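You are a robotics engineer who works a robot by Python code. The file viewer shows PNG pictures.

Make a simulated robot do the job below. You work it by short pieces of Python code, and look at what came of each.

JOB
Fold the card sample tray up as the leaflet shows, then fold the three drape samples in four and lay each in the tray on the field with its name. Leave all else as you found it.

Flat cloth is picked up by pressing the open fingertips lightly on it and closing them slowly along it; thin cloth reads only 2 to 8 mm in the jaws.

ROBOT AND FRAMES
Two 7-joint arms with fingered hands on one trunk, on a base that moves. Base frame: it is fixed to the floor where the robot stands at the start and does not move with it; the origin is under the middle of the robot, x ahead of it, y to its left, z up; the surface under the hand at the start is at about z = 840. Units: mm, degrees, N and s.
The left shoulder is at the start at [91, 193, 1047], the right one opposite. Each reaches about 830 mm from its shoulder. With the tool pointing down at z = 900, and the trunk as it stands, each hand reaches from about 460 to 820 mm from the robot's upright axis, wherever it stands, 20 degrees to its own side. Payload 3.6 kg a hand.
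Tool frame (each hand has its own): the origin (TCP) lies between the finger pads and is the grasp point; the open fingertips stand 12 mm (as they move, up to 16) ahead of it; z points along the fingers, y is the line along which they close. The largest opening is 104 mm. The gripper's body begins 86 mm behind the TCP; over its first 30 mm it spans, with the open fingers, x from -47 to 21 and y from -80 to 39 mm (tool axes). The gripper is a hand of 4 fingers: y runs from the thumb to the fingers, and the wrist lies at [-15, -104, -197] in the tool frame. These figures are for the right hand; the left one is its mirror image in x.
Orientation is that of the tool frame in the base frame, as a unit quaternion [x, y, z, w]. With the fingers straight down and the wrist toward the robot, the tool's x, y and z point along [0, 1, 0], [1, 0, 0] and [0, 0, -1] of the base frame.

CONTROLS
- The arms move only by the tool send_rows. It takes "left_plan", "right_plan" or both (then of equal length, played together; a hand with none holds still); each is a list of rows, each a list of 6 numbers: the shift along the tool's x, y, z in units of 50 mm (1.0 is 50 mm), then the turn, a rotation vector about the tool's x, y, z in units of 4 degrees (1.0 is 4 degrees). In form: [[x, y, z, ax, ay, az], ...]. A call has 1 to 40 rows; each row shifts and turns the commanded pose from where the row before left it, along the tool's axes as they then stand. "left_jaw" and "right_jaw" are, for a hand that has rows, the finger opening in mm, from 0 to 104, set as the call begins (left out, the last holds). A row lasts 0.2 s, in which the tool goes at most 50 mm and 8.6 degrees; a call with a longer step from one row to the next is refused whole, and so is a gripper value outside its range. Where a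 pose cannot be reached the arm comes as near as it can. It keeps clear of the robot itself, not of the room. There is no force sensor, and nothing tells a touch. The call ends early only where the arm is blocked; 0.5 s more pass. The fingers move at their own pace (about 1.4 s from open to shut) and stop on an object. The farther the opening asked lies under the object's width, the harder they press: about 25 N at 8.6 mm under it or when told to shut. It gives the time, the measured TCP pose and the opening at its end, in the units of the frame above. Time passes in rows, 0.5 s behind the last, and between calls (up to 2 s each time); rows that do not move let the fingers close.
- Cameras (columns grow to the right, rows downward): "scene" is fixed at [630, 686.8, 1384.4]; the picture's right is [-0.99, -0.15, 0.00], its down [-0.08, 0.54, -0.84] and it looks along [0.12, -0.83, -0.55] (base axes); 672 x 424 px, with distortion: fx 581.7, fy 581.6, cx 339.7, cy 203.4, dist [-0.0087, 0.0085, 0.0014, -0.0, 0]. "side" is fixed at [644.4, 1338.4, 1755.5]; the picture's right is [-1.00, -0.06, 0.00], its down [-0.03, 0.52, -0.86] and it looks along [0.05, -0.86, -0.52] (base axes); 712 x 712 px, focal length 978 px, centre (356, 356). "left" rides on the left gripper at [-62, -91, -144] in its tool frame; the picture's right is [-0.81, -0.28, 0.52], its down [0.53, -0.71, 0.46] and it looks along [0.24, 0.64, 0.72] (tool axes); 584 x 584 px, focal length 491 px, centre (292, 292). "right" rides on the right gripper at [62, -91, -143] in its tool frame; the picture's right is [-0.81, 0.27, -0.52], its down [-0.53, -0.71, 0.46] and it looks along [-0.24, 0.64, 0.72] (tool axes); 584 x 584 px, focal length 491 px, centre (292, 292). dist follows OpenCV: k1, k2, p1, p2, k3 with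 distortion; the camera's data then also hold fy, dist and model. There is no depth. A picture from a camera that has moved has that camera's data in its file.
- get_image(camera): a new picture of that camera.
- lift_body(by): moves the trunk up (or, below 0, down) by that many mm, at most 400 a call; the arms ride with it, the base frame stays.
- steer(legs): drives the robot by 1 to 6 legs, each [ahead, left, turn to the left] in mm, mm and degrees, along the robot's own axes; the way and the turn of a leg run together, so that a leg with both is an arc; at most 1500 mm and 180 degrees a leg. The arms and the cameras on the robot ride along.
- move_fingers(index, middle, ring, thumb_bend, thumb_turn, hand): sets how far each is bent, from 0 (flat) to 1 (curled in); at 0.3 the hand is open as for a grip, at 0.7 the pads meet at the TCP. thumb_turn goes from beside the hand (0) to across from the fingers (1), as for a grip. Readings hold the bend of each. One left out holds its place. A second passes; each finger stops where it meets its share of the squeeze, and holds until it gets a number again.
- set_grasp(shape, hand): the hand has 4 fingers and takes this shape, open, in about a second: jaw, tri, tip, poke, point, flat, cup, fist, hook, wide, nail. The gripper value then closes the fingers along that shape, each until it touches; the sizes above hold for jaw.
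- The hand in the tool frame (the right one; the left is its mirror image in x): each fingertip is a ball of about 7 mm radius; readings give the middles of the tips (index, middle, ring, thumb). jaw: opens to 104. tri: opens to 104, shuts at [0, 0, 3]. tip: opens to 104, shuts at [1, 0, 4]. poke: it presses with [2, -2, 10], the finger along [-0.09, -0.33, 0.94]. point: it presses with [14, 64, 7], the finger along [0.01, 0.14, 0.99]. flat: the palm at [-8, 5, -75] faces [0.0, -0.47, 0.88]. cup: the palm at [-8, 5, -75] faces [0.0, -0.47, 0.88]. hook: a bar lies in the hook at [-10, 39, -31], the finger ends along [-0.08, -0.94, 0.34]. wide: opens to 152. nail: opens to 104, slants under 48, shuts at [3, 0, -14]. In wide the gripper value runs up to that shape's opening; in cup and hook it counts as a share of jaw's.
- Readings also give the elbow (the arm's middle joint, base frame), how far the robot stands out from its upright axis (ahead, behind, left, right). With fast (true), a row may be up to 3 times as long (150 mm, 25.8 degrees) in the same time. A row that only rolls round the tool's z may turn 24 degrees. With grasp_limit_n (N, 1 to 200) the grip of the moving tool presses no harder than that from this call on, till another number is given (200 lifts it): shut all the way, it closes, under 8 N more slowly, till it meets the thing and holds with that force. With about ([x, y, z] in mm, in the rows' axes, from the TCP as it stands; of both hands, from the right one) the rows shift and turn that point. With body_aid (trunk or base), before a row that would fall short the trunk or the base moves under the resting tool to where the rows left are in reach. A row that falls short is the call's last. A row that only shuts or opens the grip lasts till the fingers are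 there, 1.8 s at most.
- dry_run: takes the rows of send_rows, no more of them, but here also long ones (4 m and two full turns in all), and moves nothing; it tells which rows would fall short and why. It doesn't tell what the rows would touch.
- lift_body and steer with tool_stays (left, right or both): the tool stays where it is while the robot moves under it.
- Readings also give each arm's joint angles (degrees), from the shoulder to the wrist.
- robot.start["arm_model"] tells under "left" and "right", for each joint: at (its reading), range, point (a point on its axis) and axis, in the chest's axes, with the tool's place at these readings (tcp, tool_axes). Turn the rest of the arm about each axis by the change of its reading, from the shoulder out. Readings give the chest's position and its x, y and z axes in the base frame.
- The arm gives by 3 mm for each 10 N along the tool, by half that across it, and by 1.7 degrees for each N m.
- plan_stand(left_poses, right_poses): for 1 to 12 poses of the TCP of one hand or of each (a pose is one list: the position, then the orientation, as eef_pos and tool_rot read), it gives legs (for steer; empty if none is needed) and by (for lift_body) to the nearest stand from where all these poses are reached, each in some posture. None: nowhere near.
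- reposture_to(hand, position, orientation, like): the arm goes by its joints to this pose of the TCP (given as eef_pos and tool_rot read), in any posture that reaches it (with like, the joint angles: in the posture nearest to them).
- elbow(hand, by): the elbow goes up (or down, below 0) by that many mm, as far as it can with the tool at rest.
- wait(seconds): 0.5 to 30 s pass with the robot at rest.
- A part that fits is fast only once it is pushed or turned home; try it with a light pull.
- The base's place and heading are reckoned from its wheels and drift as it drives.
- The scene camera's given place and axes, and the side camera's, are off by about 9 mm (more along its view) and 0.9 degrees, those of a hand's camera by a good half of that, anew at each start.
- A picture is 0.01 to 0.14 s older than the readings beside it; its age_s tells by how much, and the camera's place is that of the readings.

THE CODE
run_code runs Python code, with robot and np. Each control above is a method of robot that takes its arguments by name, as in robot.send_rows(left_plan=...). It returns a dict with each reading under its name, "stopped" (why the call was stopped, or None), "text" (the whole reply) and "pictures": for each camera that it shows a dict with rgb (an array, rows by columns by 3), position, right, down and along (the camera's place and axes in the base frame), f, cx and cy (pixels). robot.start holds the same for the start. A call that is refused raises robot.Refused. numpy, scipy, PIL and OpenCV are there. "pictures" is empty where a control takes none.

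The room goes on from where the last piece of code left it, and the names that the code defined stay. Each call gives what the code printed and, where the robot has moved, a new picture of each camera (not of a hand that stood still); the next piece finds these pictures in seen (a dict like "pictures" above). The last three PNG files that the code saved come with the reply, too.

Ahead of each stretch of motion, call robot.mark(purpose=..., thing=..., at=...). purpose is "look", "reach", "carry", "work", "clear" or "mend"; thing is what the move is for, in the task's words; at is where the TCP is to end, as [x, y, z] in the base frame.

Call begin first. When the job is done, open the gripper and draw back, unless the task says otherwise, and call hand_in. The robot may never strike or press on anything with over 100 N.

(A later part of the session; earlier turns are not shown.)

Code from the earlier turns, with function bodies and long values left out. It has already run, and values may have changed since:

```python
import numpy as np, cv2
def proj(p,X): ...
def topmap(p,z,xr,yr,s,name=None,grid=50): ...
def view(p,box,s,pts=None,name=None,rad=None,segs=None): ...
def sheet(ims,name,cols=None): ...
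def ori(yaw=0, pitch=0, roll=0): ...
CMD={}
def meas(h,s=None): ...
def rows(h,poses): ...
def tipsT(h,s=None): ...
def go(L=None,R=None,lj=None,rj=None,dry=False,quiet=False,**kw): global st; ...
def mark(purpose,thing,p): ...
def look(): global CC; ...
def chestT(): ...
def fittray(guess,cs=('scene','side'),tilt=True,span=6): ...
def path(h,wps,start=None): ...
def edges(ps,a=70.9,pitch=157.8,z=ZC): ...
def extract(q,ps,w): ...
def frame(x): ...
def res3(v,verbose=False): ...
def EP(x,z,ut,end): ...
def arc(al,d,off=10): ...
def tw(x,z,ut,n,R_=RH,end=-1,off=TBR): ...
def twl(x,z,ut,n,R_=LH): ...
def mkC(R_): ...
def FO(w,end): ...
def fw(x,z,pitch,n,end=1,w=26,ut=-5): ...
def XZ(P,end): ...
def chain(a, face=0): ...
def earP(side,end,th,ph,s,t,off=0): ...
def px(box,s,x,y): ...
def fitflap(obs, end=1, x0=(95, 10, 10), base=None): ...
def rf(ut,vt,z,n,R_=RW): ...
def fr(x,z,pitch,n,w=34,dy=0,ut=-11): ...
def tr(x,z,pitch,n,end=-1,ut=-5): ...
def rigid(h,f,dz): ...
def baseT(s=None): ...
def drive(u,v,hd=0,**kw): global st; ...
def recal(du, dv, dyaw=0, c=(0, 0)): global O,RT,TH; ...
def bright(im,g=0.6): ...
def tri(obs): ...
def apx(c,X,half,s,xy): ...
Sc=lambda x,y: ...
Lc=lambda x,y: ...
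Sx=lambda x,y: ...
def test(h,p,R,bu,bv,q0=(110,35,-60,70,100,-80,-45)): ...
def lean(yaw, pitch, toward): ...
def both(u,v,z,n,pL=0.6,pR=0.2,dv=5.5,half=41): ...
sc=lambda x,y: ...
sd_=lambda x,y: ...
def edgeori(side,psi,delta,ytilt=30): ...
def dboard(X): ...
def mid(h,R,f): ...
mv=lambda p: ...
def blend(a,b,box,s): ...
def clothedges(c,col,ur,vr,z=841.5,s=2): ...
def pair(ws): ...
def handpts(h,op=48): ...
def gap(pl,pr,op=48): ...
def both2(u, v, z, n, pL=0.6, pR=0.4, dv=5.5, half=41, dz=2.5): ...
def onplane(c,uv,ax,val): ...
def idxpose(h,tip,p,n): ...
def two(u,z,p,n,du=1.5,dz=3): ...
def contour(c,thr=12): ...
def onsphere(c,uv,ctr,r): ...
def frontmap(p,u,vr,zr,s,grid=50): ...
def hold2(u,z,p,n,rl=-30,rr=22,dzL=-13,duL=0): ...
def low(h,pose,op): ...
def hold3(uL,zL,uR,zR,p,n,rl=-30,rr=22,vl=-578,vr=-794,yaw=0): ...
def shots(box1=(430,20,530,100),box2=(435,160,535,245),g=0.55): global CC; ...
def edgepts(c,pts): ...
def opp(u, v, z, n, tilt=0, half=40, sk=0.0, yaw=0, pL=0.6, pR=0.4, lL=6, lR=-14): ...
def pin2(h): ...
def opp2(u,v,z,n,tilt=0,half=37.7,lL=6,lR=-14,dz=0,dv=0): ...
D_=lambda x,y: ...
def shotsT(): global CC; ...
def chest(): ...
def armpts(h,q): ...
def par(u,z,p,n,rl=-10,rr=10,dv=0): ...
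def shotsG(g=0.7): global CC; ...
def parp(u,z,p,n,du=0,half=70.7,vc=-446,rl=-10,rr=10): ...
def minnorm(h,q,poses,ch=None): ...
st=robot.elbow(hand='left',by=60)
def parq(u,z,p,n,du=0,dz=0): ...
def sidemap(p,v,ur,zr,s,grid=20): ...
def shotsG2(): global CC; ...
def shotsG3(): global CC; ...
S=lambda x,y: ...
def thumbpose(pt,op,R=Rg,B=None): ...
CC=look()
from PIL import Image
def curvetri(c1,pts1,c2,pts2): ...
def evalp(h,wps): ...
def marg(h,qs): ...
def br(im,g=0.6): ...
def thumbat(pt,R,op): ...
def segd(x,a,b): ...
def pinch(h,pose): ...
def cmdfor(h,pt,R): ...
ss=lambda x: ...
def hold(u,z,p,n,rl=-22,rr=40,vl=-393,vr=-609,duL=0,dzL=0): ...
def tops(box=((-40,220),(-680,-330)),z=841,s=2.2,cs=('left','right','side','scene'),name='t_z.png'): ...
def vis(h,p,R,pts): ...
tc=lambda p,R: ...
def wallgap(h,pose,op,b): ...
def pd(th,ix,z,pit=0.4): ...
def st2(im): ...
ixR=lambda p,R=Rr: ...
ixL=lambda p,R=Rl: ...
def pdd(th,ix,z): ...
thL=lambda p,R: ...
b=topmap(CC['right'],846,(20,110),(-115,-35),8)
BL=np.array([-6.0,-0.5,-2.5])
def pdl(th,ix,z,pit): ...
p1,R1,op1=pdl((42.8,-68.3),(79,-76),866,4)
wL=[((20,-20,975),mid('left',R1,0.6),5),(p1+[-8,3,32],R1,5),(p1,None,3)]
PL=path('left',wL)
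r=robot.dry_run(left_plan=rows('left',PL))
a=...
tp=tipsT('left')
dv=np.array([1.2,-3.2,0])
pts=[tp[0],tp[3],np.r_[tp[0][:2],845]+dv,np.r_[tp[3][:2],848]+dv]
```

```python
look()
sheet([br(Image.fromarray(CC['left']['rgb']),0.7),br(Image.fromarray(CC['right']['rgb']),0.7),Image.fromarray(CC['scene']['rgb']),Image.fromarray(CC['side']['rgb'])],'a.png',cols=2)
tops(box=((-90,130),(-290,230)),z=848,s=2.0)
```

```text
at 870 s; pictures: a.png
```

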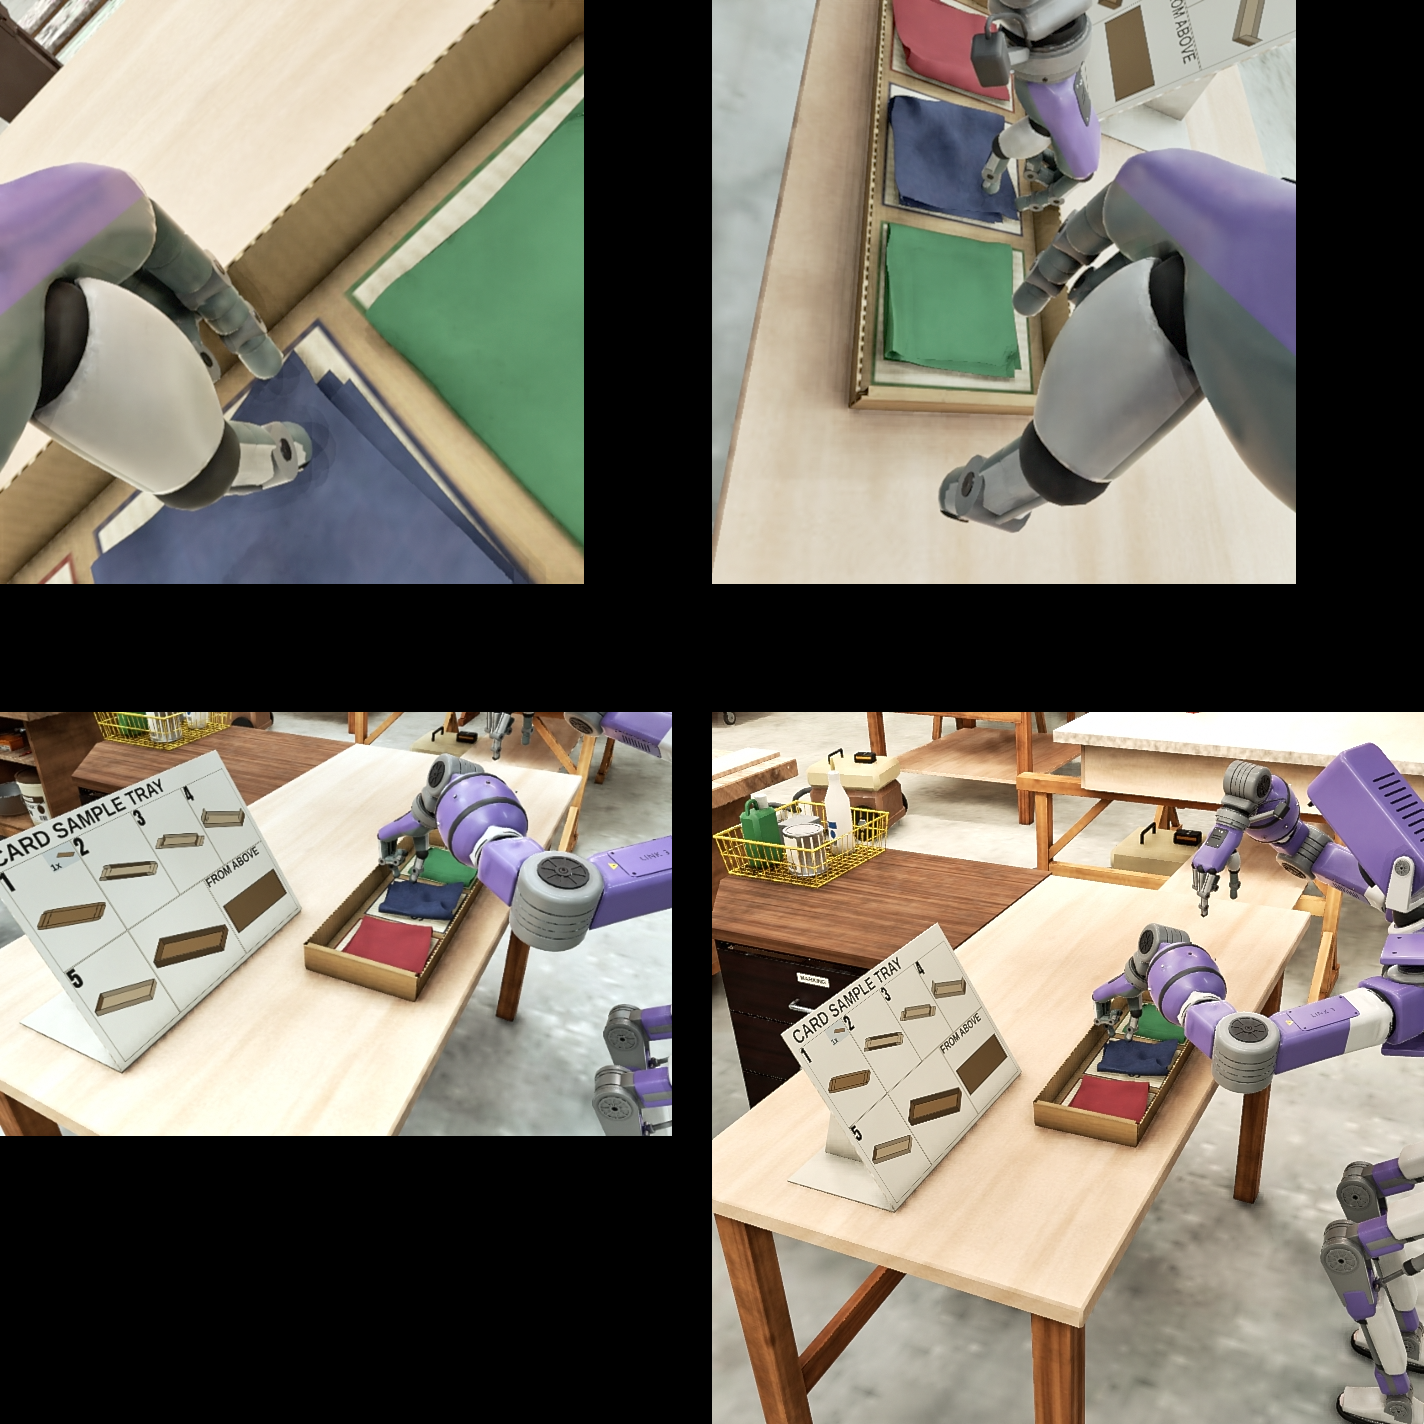

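View /workdir/runs/start0/t_z.png

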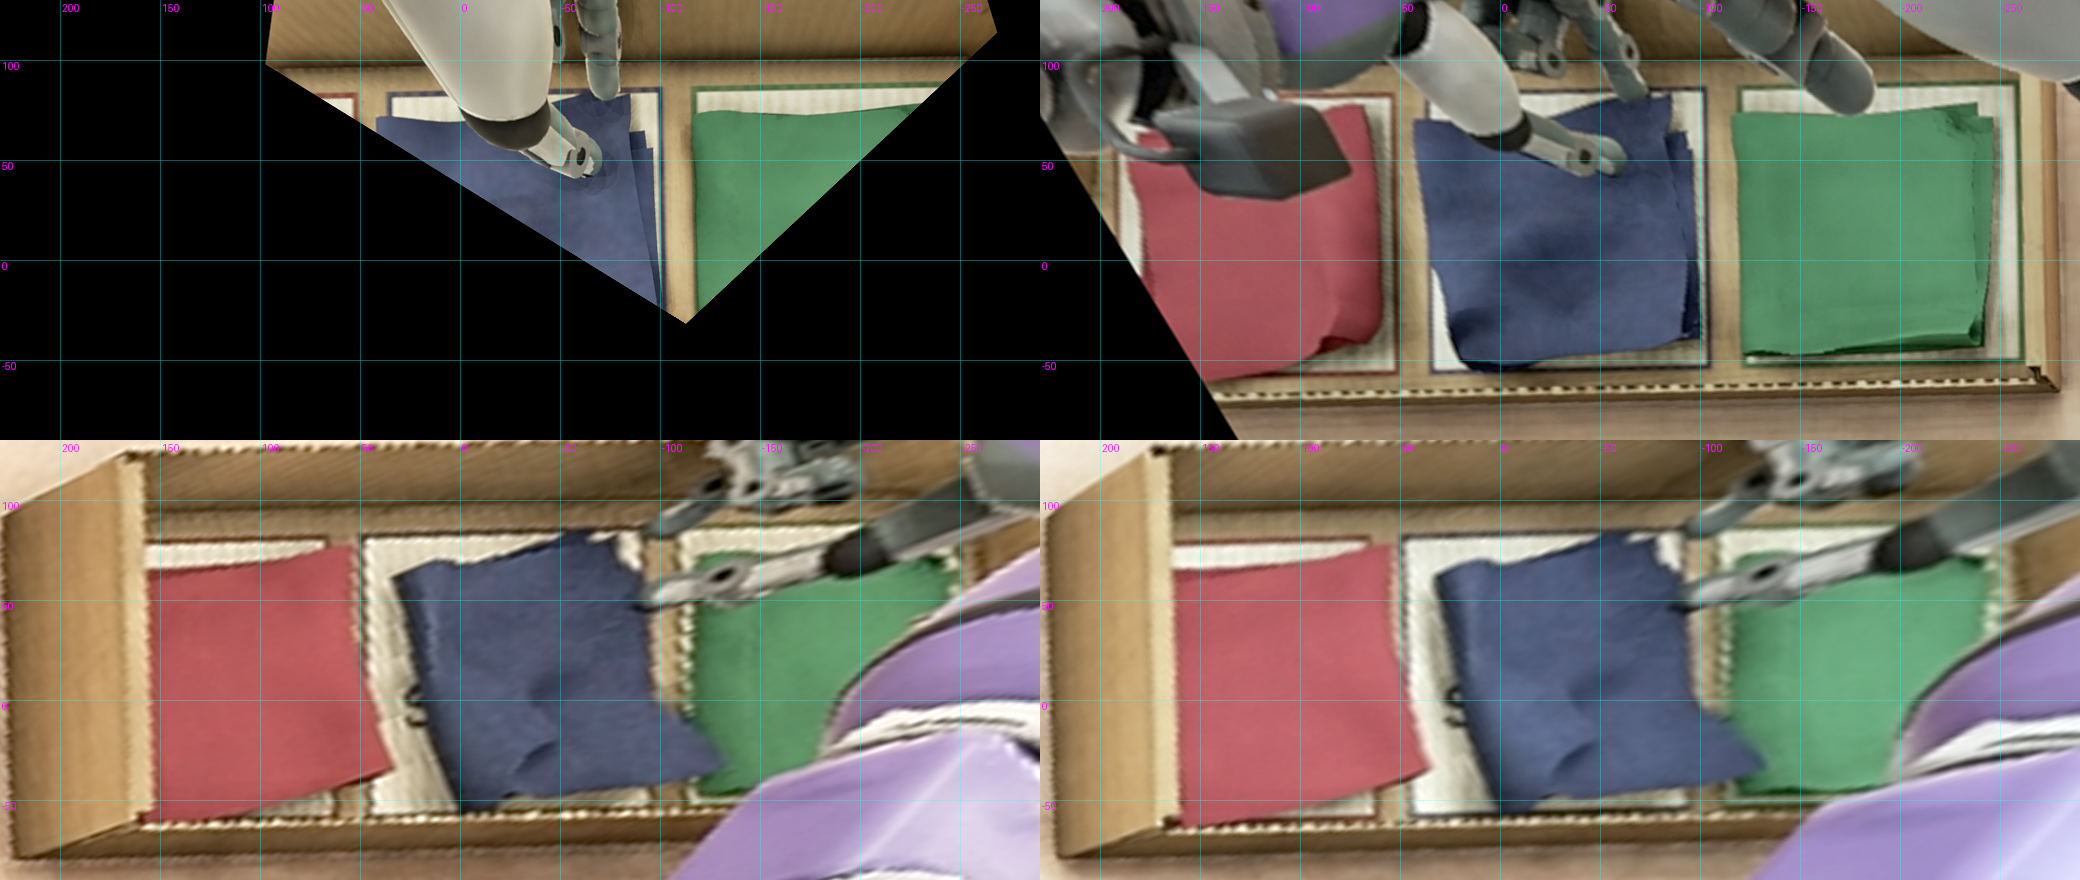

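```python
p0=CMD['left'][0].copy(); print(p0, tipsT('left').round(1), baseT())
mark('mend','blue drape sample',p0+[1.6,-3.2,-16.5])
go(L=[(p0+[1.5,-3.1,-9],None,2),(p0+[1.6,-3.2,-16.5],None,3)])
print(tipsT('left').round(1), meas('left')[0]-CMD['left'][0])
look()
sheet([br(view(CC['left'],(180,280,400,500),4),0.6),br(view(CC['right'],(230,140,350,260),7.3),0.6)],'a.png')
```

```text
[ 67.15927414 -71.70514947 872.29074339] [[ 78.5 -77.5 865.5]
 [ 63.2 -64.2 917.6]
 [ 65.8 -47.8 925.8]
 [ 43.4 -69.7 868.6]] (array([-532.33124474, -250.30861945]), np.float64(0.06419277640818777))
t 871.7 stopped None
left pos [ 65.4 -74.7 856.3] err [-3.4  0.2  0.5] rot err [-0.1 -0.9  0.1] open 21.7 q [114.7, 51.0, -73.4, 105.0, 63.2, -73.8, 41.9]
   tips [[81.6, -78.2, 850.8], [65.6, -65.8, 903.8], [68.0, -49.4, 912.1], [46.1, -71.3, 854.6]] tool [[-0.1, 16.9, 4.6], [8.8, -4.2, -47.3], [25.4, -5.6, -55.5], [-0.7, -19.5, 2.7]]
>> left joints allow a turn about the tool's z of: [120.0, -150.0]
[[ 81.6 -78.2 850.8]
 [ 65.6 -65.8 903.8]
 [ 68.  -49.4 912.1]
 [ 46.1 -71.3 854.6]] [-3.36499619  0.21856604  0.50925661]
at 872 s; pictures: scene, left, side, a.png
```

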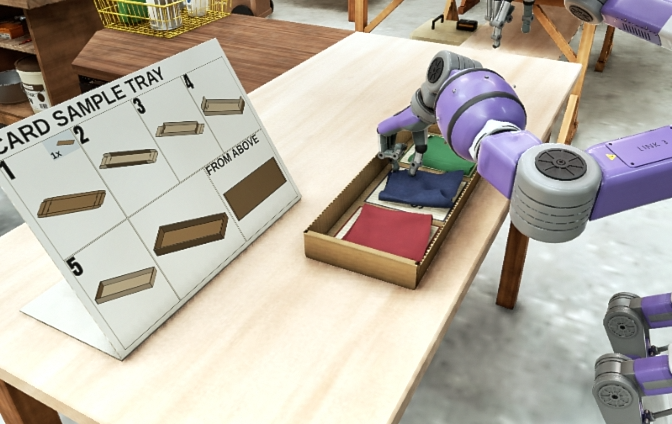

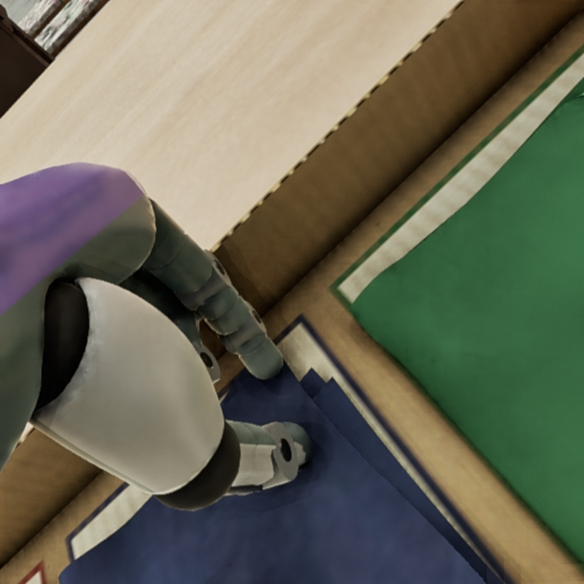

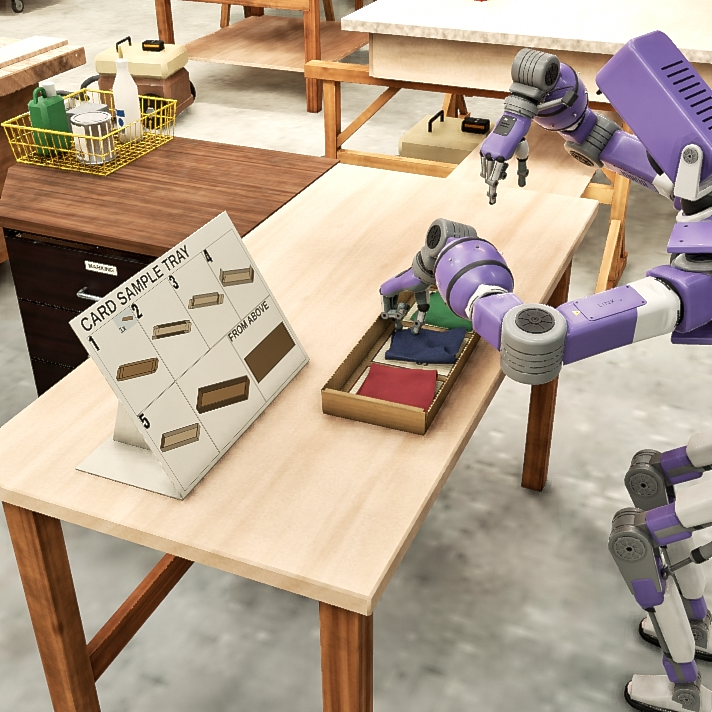

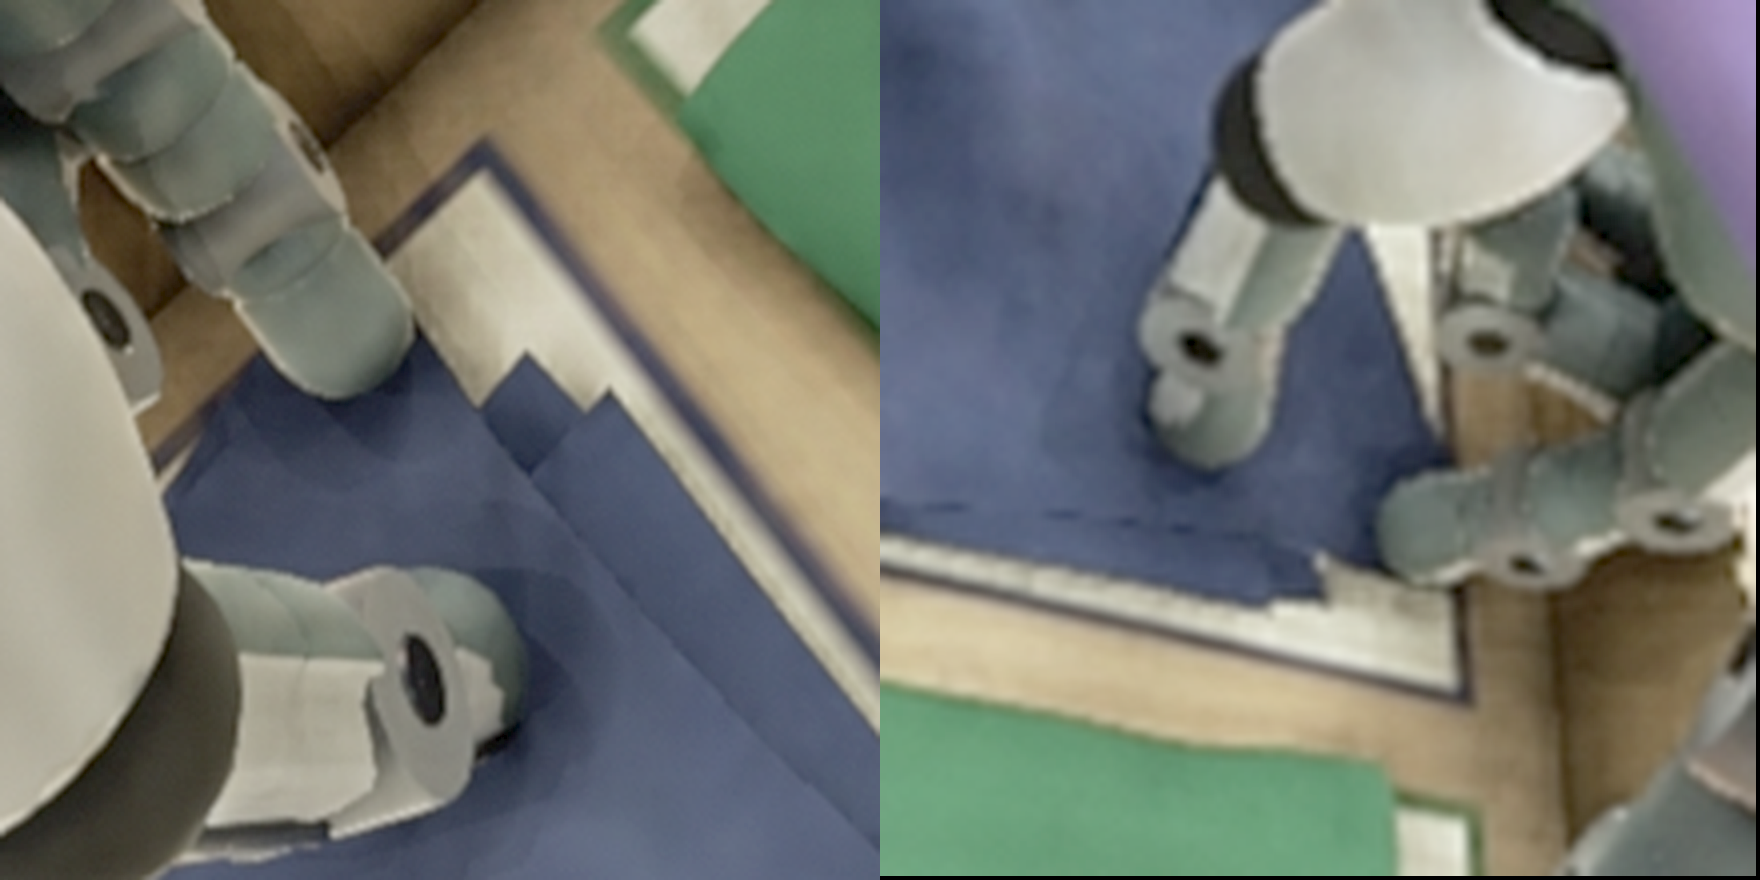

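```python
p0=CMD['left'][0].copy()
go(L=[(p0+[0,0,-0.4],None,2),(p0+[0,0,-0.4],None,5)],lj=0,grasp_limit_n=7.9)
print(tipsT('left').round(1), meas('left')[0]-CMD['left'][0])
look()
sheet([br(view(CC['left'],(180,280,400,500),4),0.6),br(view(CC['right'],(230,140,350,260),7.3),0.6)],'a.png')
```

```text
t 873.6 stopped None
left pos [ 65.4 -74.9 856. ] err [-3.4 -0.   0.6] rot err [ 0.  -0.8 -0. ] open 0.0 q [114.7, 50.8, -73.5, 104.8, 63.3, -73.9, 41.8]
   tips [[66.0, -76.7, 852.7], [65.6, -66.1, 903.5], [68.2, -49.7, 911.8], [55.2, -72.3, 853.2]] tool [[-1.6, 1.2, 3.2], [8.8, -4.2, -47.3], [25.4, -5.6, -55.5], [0.4, -10.3, 3.4]]
>> left joints allow a turn about the tool's z of: [120.0, -150.0]
[[ 66.  -76.7 852.7]
 [ 65.6 -66.1 903.5]
 [ 68.2 -49.7 911.8]
 [ 55.2 -72.3 853.2]] [-3.39031253 -0.00360301  0.60925661]
at 875 s; pictures: scene, left, side, a.png
```

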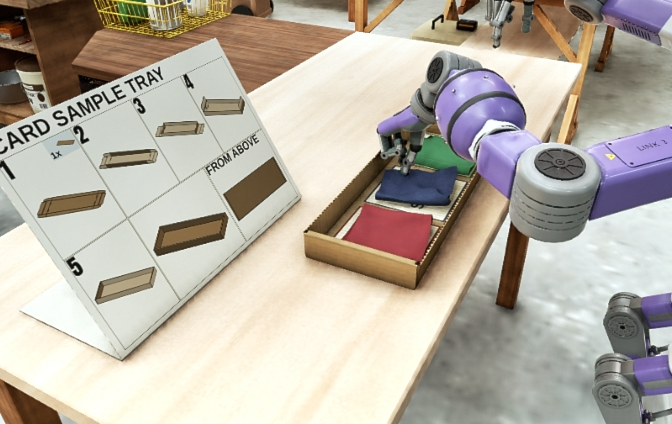

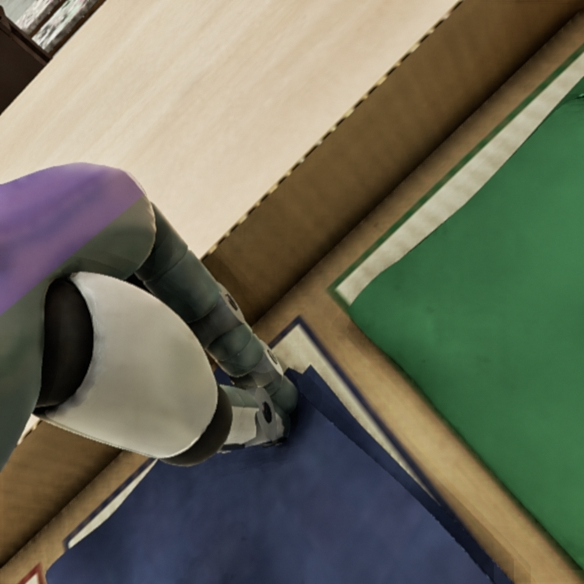

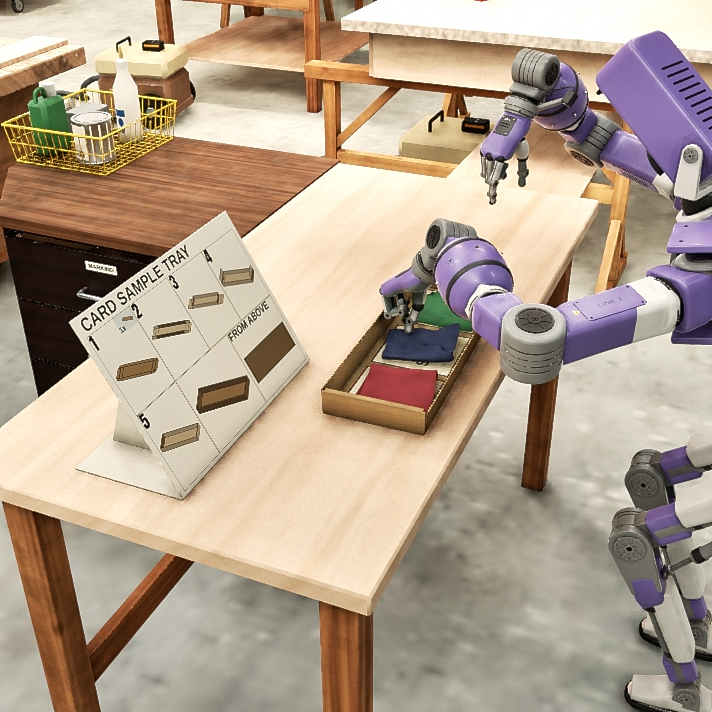

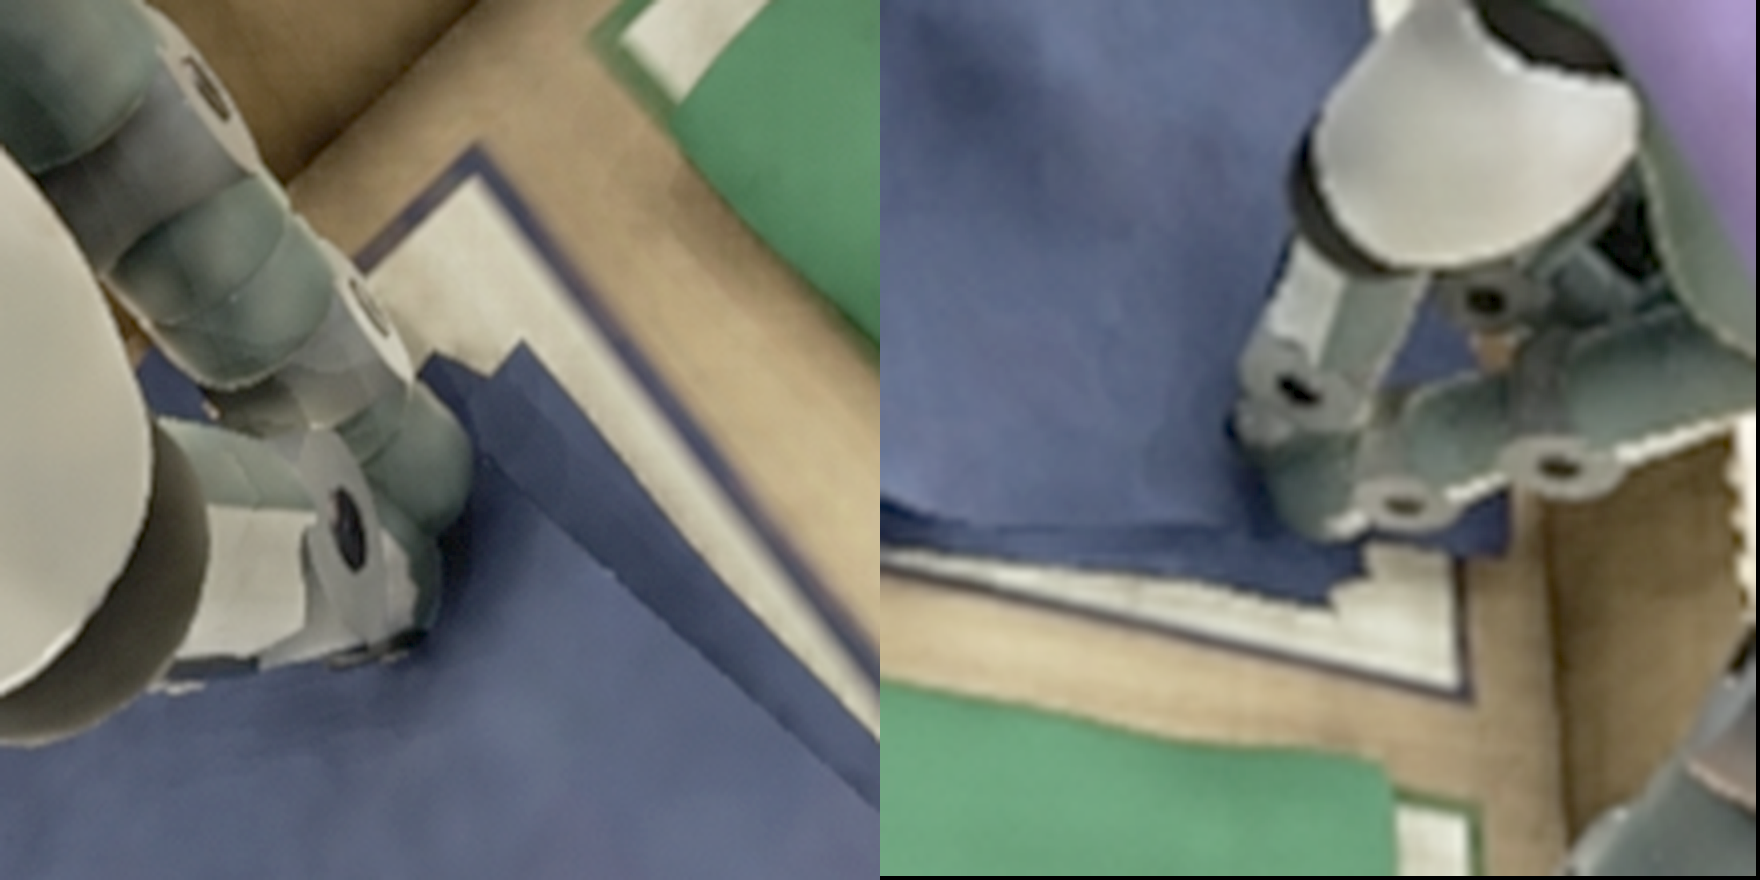

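```python
tops(box=((-80,110),(-130,70)),z=848,s=4.0,name='b.png')
```

```text
at 875 s; pictures: b.png
```

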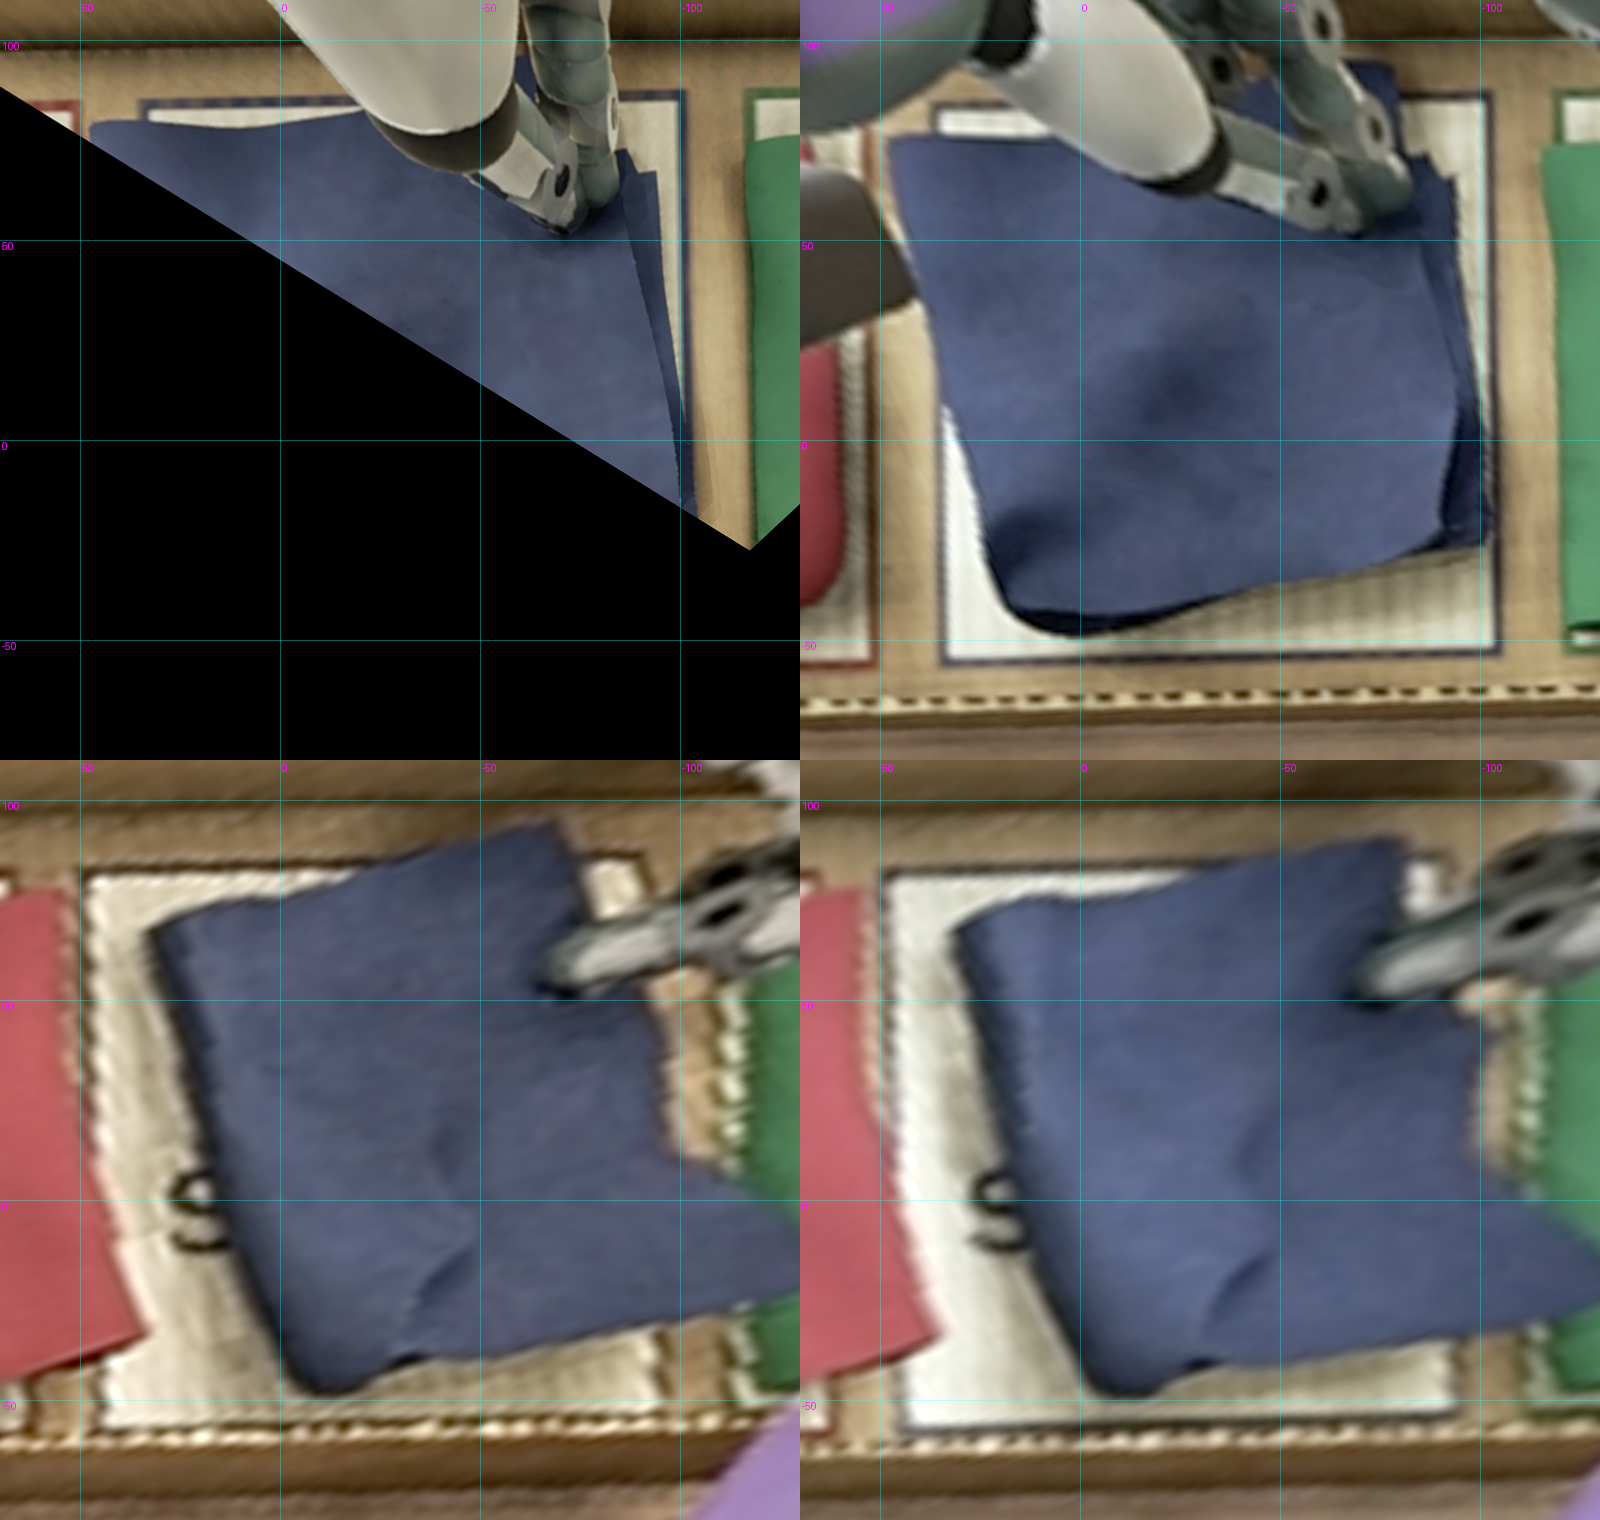

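```python
P=np.array([[-20,-95,870.]])
ims=[]
for c,s in (('right',10),('scene',14),('side',14)):
    uv=proj(CC[c],P)[0]; w=int(440/s); x0,y0=int(uv[0])-w,int(uv[1])-w; print(c,x0,y0,s)
    ims.append(br(view(CC[c],(x0,y0,x0+2*w,y0+2*w),s),0.6))
sheet(ims,'a.png',cols=2)
```

```text
right 172 146 10
scene 419 135 14
side 421 292 14
at 875 s; pictures: a.png
```

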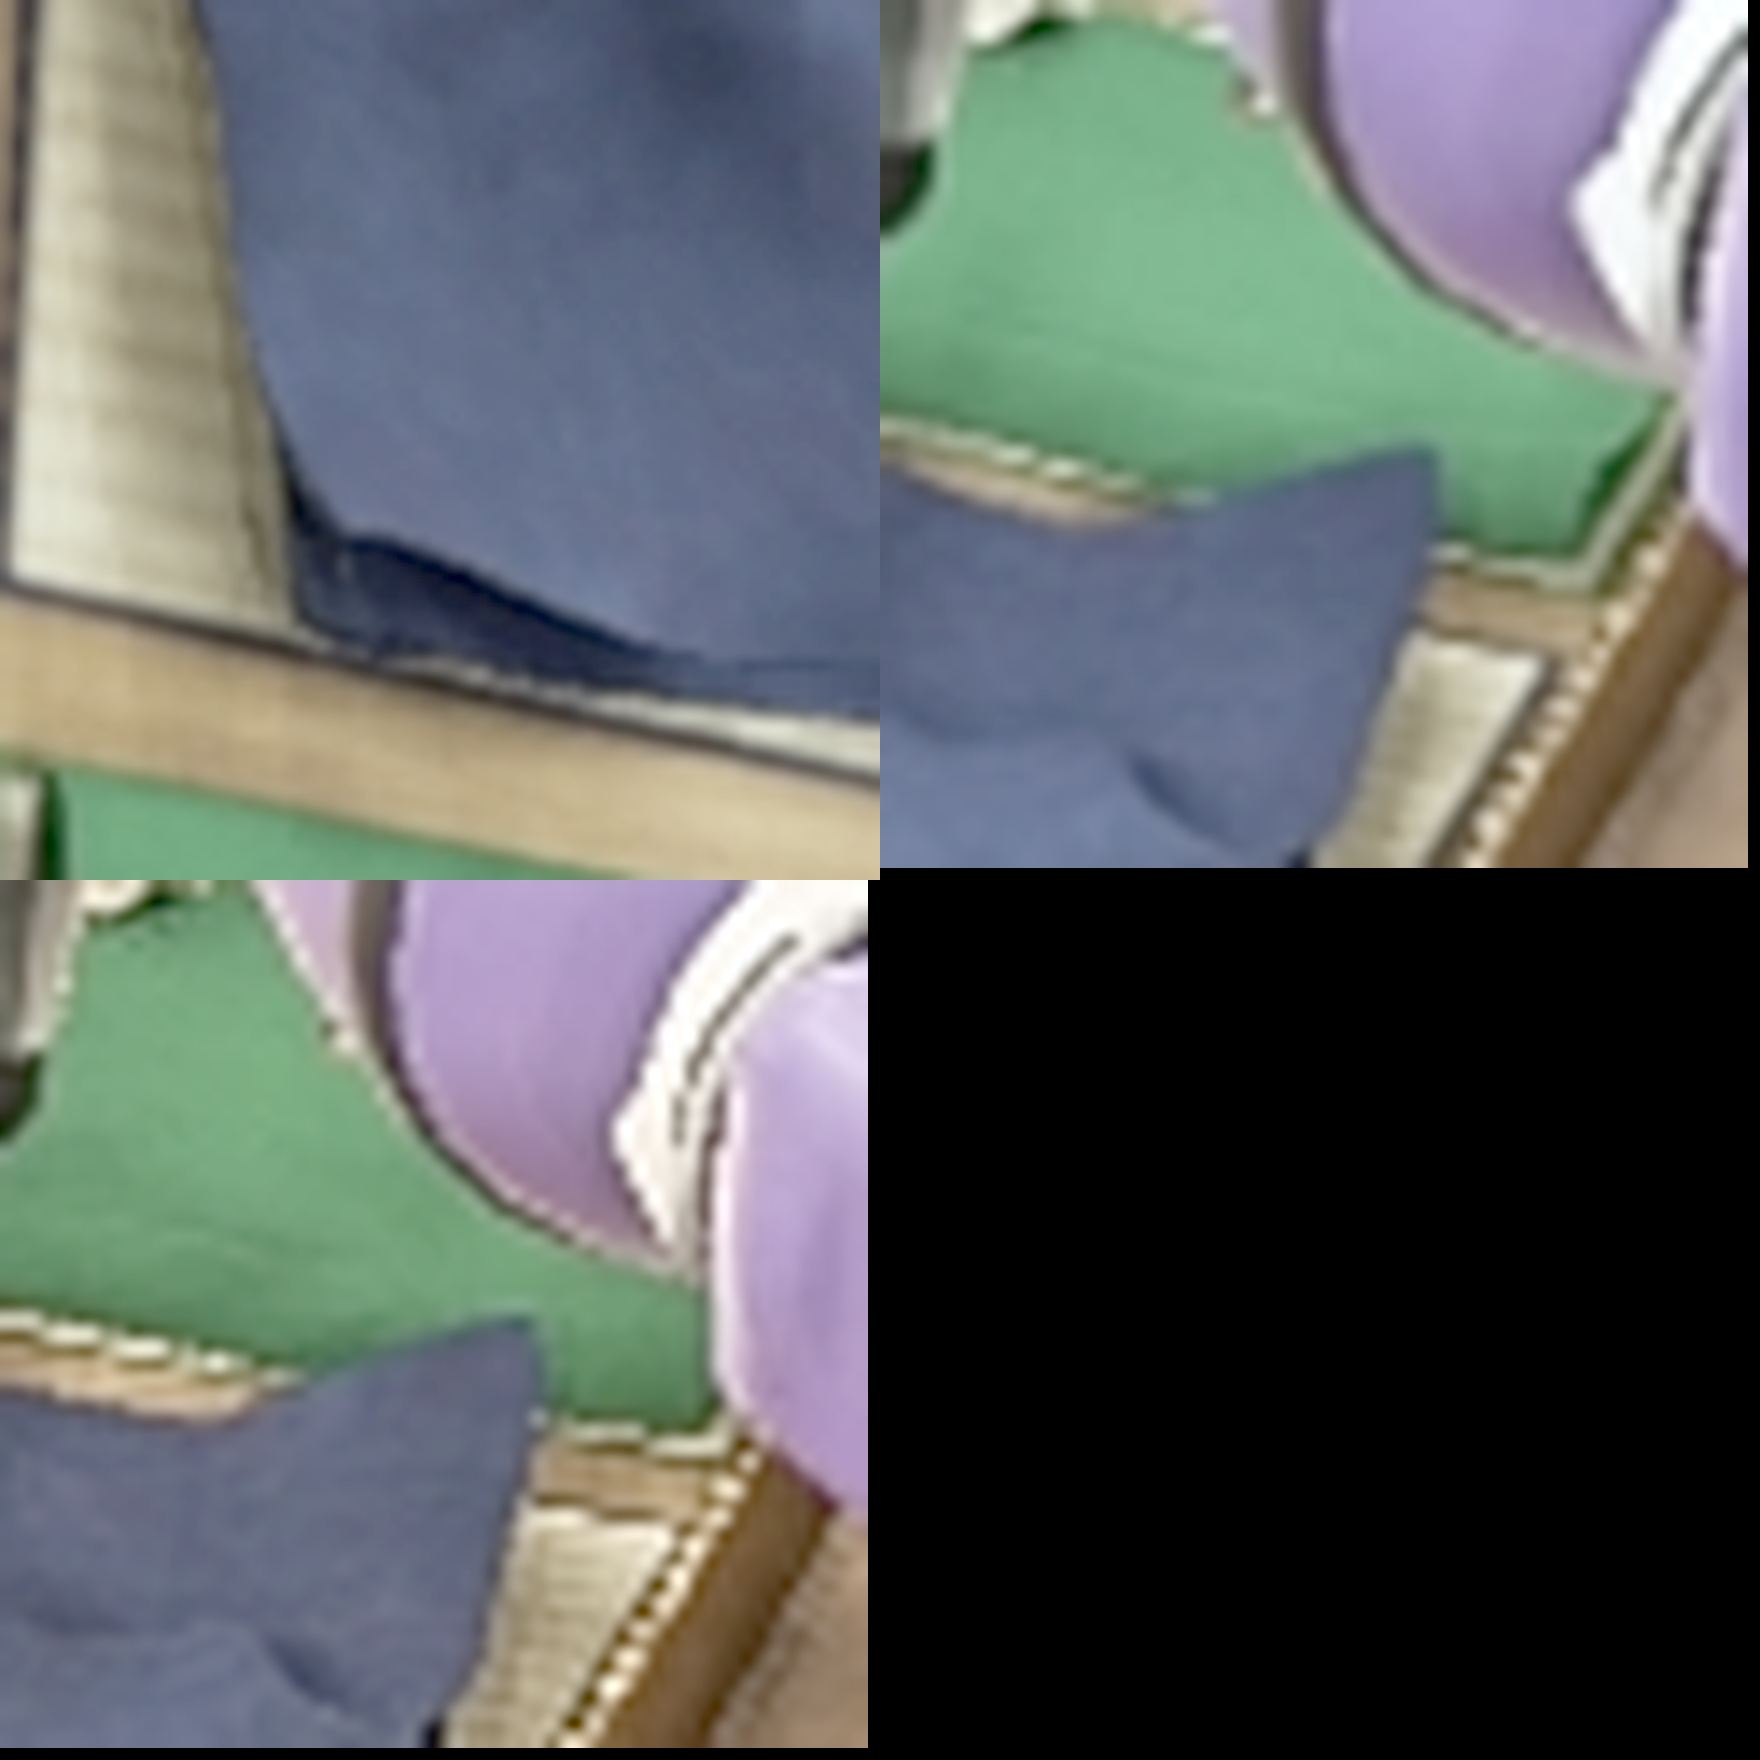

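```python
fr=lambda x,y:(172+x/10-0.5,146+y/10-0.5)
fs=lambda x,y:(419+(x-880)/14-0.5,135+y/14-0.5)
fd=lambda x,y:(421+x/14-0.5,292+(y-880)/14-0.5)
print(tri([('right',fr(335,535)),('scene',fs(1432,445)),('side',fd(535,1315))]))
print(tri([('right',fr(650,660)),('scene',fs(1150,518)),('side',fd(240,1415))]))
print(onplane('right',fr(300,620),2,845),onplane('right',fr(380,660),2,845))
for c in CC: print(c,CC[c]['position'].round())
print(st['left_eef_pos'],st['text'][:1500])
```

```text
(array([ -29.6, -105.2,  868.8]), [0.5, 1.0, 0.7])
(array([  6.3, -97.9, 851.1]), [0.4, 1.7, 1.5])
[-24.8 -98.6 845. ] [ -17.1 -100.8  845. ]
scene [-279.  805. 1380.]
side [-482. 1409. 1747.]
left [ -28. -127.  997.]
right [-135. -344. 1216.]
[662.0, -264.2, 856.0] t: 873.6
left_eef_pos: [662.0, -264.2, 856.0]
left_tool_rot: [0.875, 0.484, -0.012, -0.025]
left_opening: 0.0
left_shape: tip
left_bend: [0.7, 0.93, 0.95, 0.69, 1.0]
left_fingertips: [[-1.6, 1.2, 3.2], [8.8, -4.2, -47.3], [25.4, -5.6, -55.5], [0.4, -10.3, 3.4]]
left_joint angles: [114.7, 50.8, -73.5, 104.8, 63.3, -73.9, 41.8]
left_elbow: [476.4, 61.5, 1012.2]
right_eef_pos: [475.2, -438.2, 1058.5]
right_tool_rot: [0.377, 0.924, -0.062, -0.026]
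right_opening: 69.5
right_shape: tip
right_bend: [0.43, 0.93, 0.95, 0.43, 1.0]
right_fingertips: [[-0.7, 42.1, 4.0], [-8.2, -3.3, -46.7], [-25.4, -6.3, -54.8], [-0.6, -43.2, 2.8]]
right_joint angles: [129.2, 30.6, -51.6, 99.1, 97.7, -100.0, 6.6]
right_elbow: [280.9, -665.6, 1081.5]
left joints allow a turn about the tool's z of: [120.0, -150.0]
trunk travel left (down, up): [-274.0, 262.0]
robot x, y, heading: [40.4, -223.9, -20.0]
stands out: [641.0, 289.0, 489.0, 409.0]
chest position: [115.9, -251.0, 1058.5]
chest axes: [[0.7651, -0.2784, -0.5806], [0.3421, 0.9397, 0.0001], [0.5456, -0.1987, 0.8142]]
at 875 s; pictures: none, as the robot has not moved
```

```python
bL=np.array([-4.0,-1.0,-2.2]); toff=np.array([11.,0,0])
for yaw in (-12,0,10):
  for pit in (0,10,18,25):
    R_=ori(yaw,pit,0); c=np.array([-25,-93,860.])-bL-R_@np.array([0,0,3.8])
    A_=handpts('left',34); a=c+bL+A_[:,:3]@R_.T
    tp=[c+bL+R_@np.array([0,s*24.5,3.8]) for s in (1,-1)]
    print(yaw,pit,wallgap('left',(c,R_),34,bL-toff),np.round(tp,0).tolist(),low('left',(c+bL,R_),34)[0])
R_=ori(0,10,0); c=np.array([-25,-93,860.])-bL-R_@np.array([0,0,3.8])
evalp('left',[(c,R_,8)])
evalp('left',[(c,R_,8),((0,-60,1000),ori(-10,0,0),6),((20,-60,1170),ori(-25,-25,0),8)])
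```

```text
-12 0 [-4.8, 83.0, 157.8] [[-1.0, -98.0, 860.0], [-49.0, -88.0, 860.0]] 850.8
-12 10 [4.1, 71.8, 155.1] [[-1.0, -98.0, 856.0], [-49.0, -88.0, 864.0]] 846.6
-12 18 [9.4, 63.5, 152.3] [[-2.0, -98.0, 852.0], [-48.0, -88.0, 868.0]] 843.4
-12 25 [13.0, 57.1, 149.4] [[-3.0, -98.0, 850.0], [-47.0, -88.0, 870.0]] 840.7
0 0 [-5.0, 83.2, 147.5] [[-0.0, -93.0, 860.0], [-50.0, -93.0, 860.0]] 850.8
0 10 [3.7, 76.5, 157.4] [[-1.0, -93.0, 856.0], [-49.0, -93.0, 864.0]] 846.6
0 18 [8.8, 69.8, 163.0] [[-2.0, -93.0, 852.0], [-48.0, -93.0, 868.0]] 843.4
0 25 [12.5, 62.0, 162.0] [[-3.0, -93.0, 850.0], [-47.0, -93.0, 870.0]] 840.7
10 0 [-4.9, 83.3, 137.4] [[-1.0, -89.0, 860.0], [-49.0, -97.0, 860.0]] 850.8
10 10 [4.0, 76.5, 150.9] [[-1.0, -89.0, 856.0], [-49.0, -97.0, 864.0]] 846.6
10 18 [9.2, 69.5, 158.6] [[-2.0, -89.0, 852.0], [-48.0, -97.0, 868.0]] 843.4
10 25 [12.8, 61.6, 160.1] [[-3.0, -89.0, 850.0], [-47.0, -97.0, 870.0]] 840.7
left q end [117.  52. -73. 120.  66. -90.  65.] min/max q6 -90 -76 elbow [-225.  173. 1023.] min elbow z 1015.0
left q end [136.  58. -51. 107.  83. -78.  26.] min/max q6 -90 -76 elbow [-256.  194. 1100.] min elbow z 1015.0
at 875 s; pictures: none, as the robot has not moved
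```

```python
R_=ori(0,7,0); cT=np.array([-22,-94,860.5])-bL-R_@np.array([0,0,3.8])
print(wallgap('left',(cT,R_),28,bL-toff),low('left',(cT+bL,R_),28)[0])
p0=CMD['left'][0].copy()
mark('mend','blue drape sample',cT)
go(L=[(p0+[-2,0,12],None,1)],quiet=True)
go(L=[(p0+[-30,-6,34],mid('left',R_,0.4),2),(cT+[0,0,24],R_,3)],lj=28)
print(tipsT('left').round(1), meas('left')[0]-CMD['left'][0])
look()
tp=tipsT('left')[[0,3]]; pts=list(tp-[0,0,24])
sheet([br(view(CC['left'],(150,260,430,540),3.1,pts=pts,rad=7),0.6),br(view(CC['right'],(150,120,290,260),6.2,pts=pts,rad=7),0.6)],'a.png')
```

```text
[4.2, 78.4, 154.5] 848.7
t 877.1 stopped None
left pos [-23.5 -92.1 887.5] err [-6.   0.9 -3. ] rot err [ 0.1 -0.9 -0.1] open 27.6 q [120.8, 53.8, -74.0, 124.0, 65.7, -90.2, 67.2]
   tips [[-3.5, -91.7, 881.5], [-22.8, -83.1, 934.9], [-24.4, -67.2, 943.7], [-46.8, -92.2, 887.3]] tool [[0.5, 20.5, 3.8], [9.1, -4.3, -47.2], [25.0, -6.9, -55.8], [-0.1, -23.1, 2.7]]
>> left joints allow a turn about the tool's z of: [210.0, -140.0]
[[ -3.5 -91.7 881.5]
 [-22.8 -83.1 934.9]
 [-24.4 -67.2 943.7]
 [-46.8 -92.2 887.3]] [-5.97429235  0.85266126 -2.97167538]
at 877 s; pictures: scene, left, side, a.png
```

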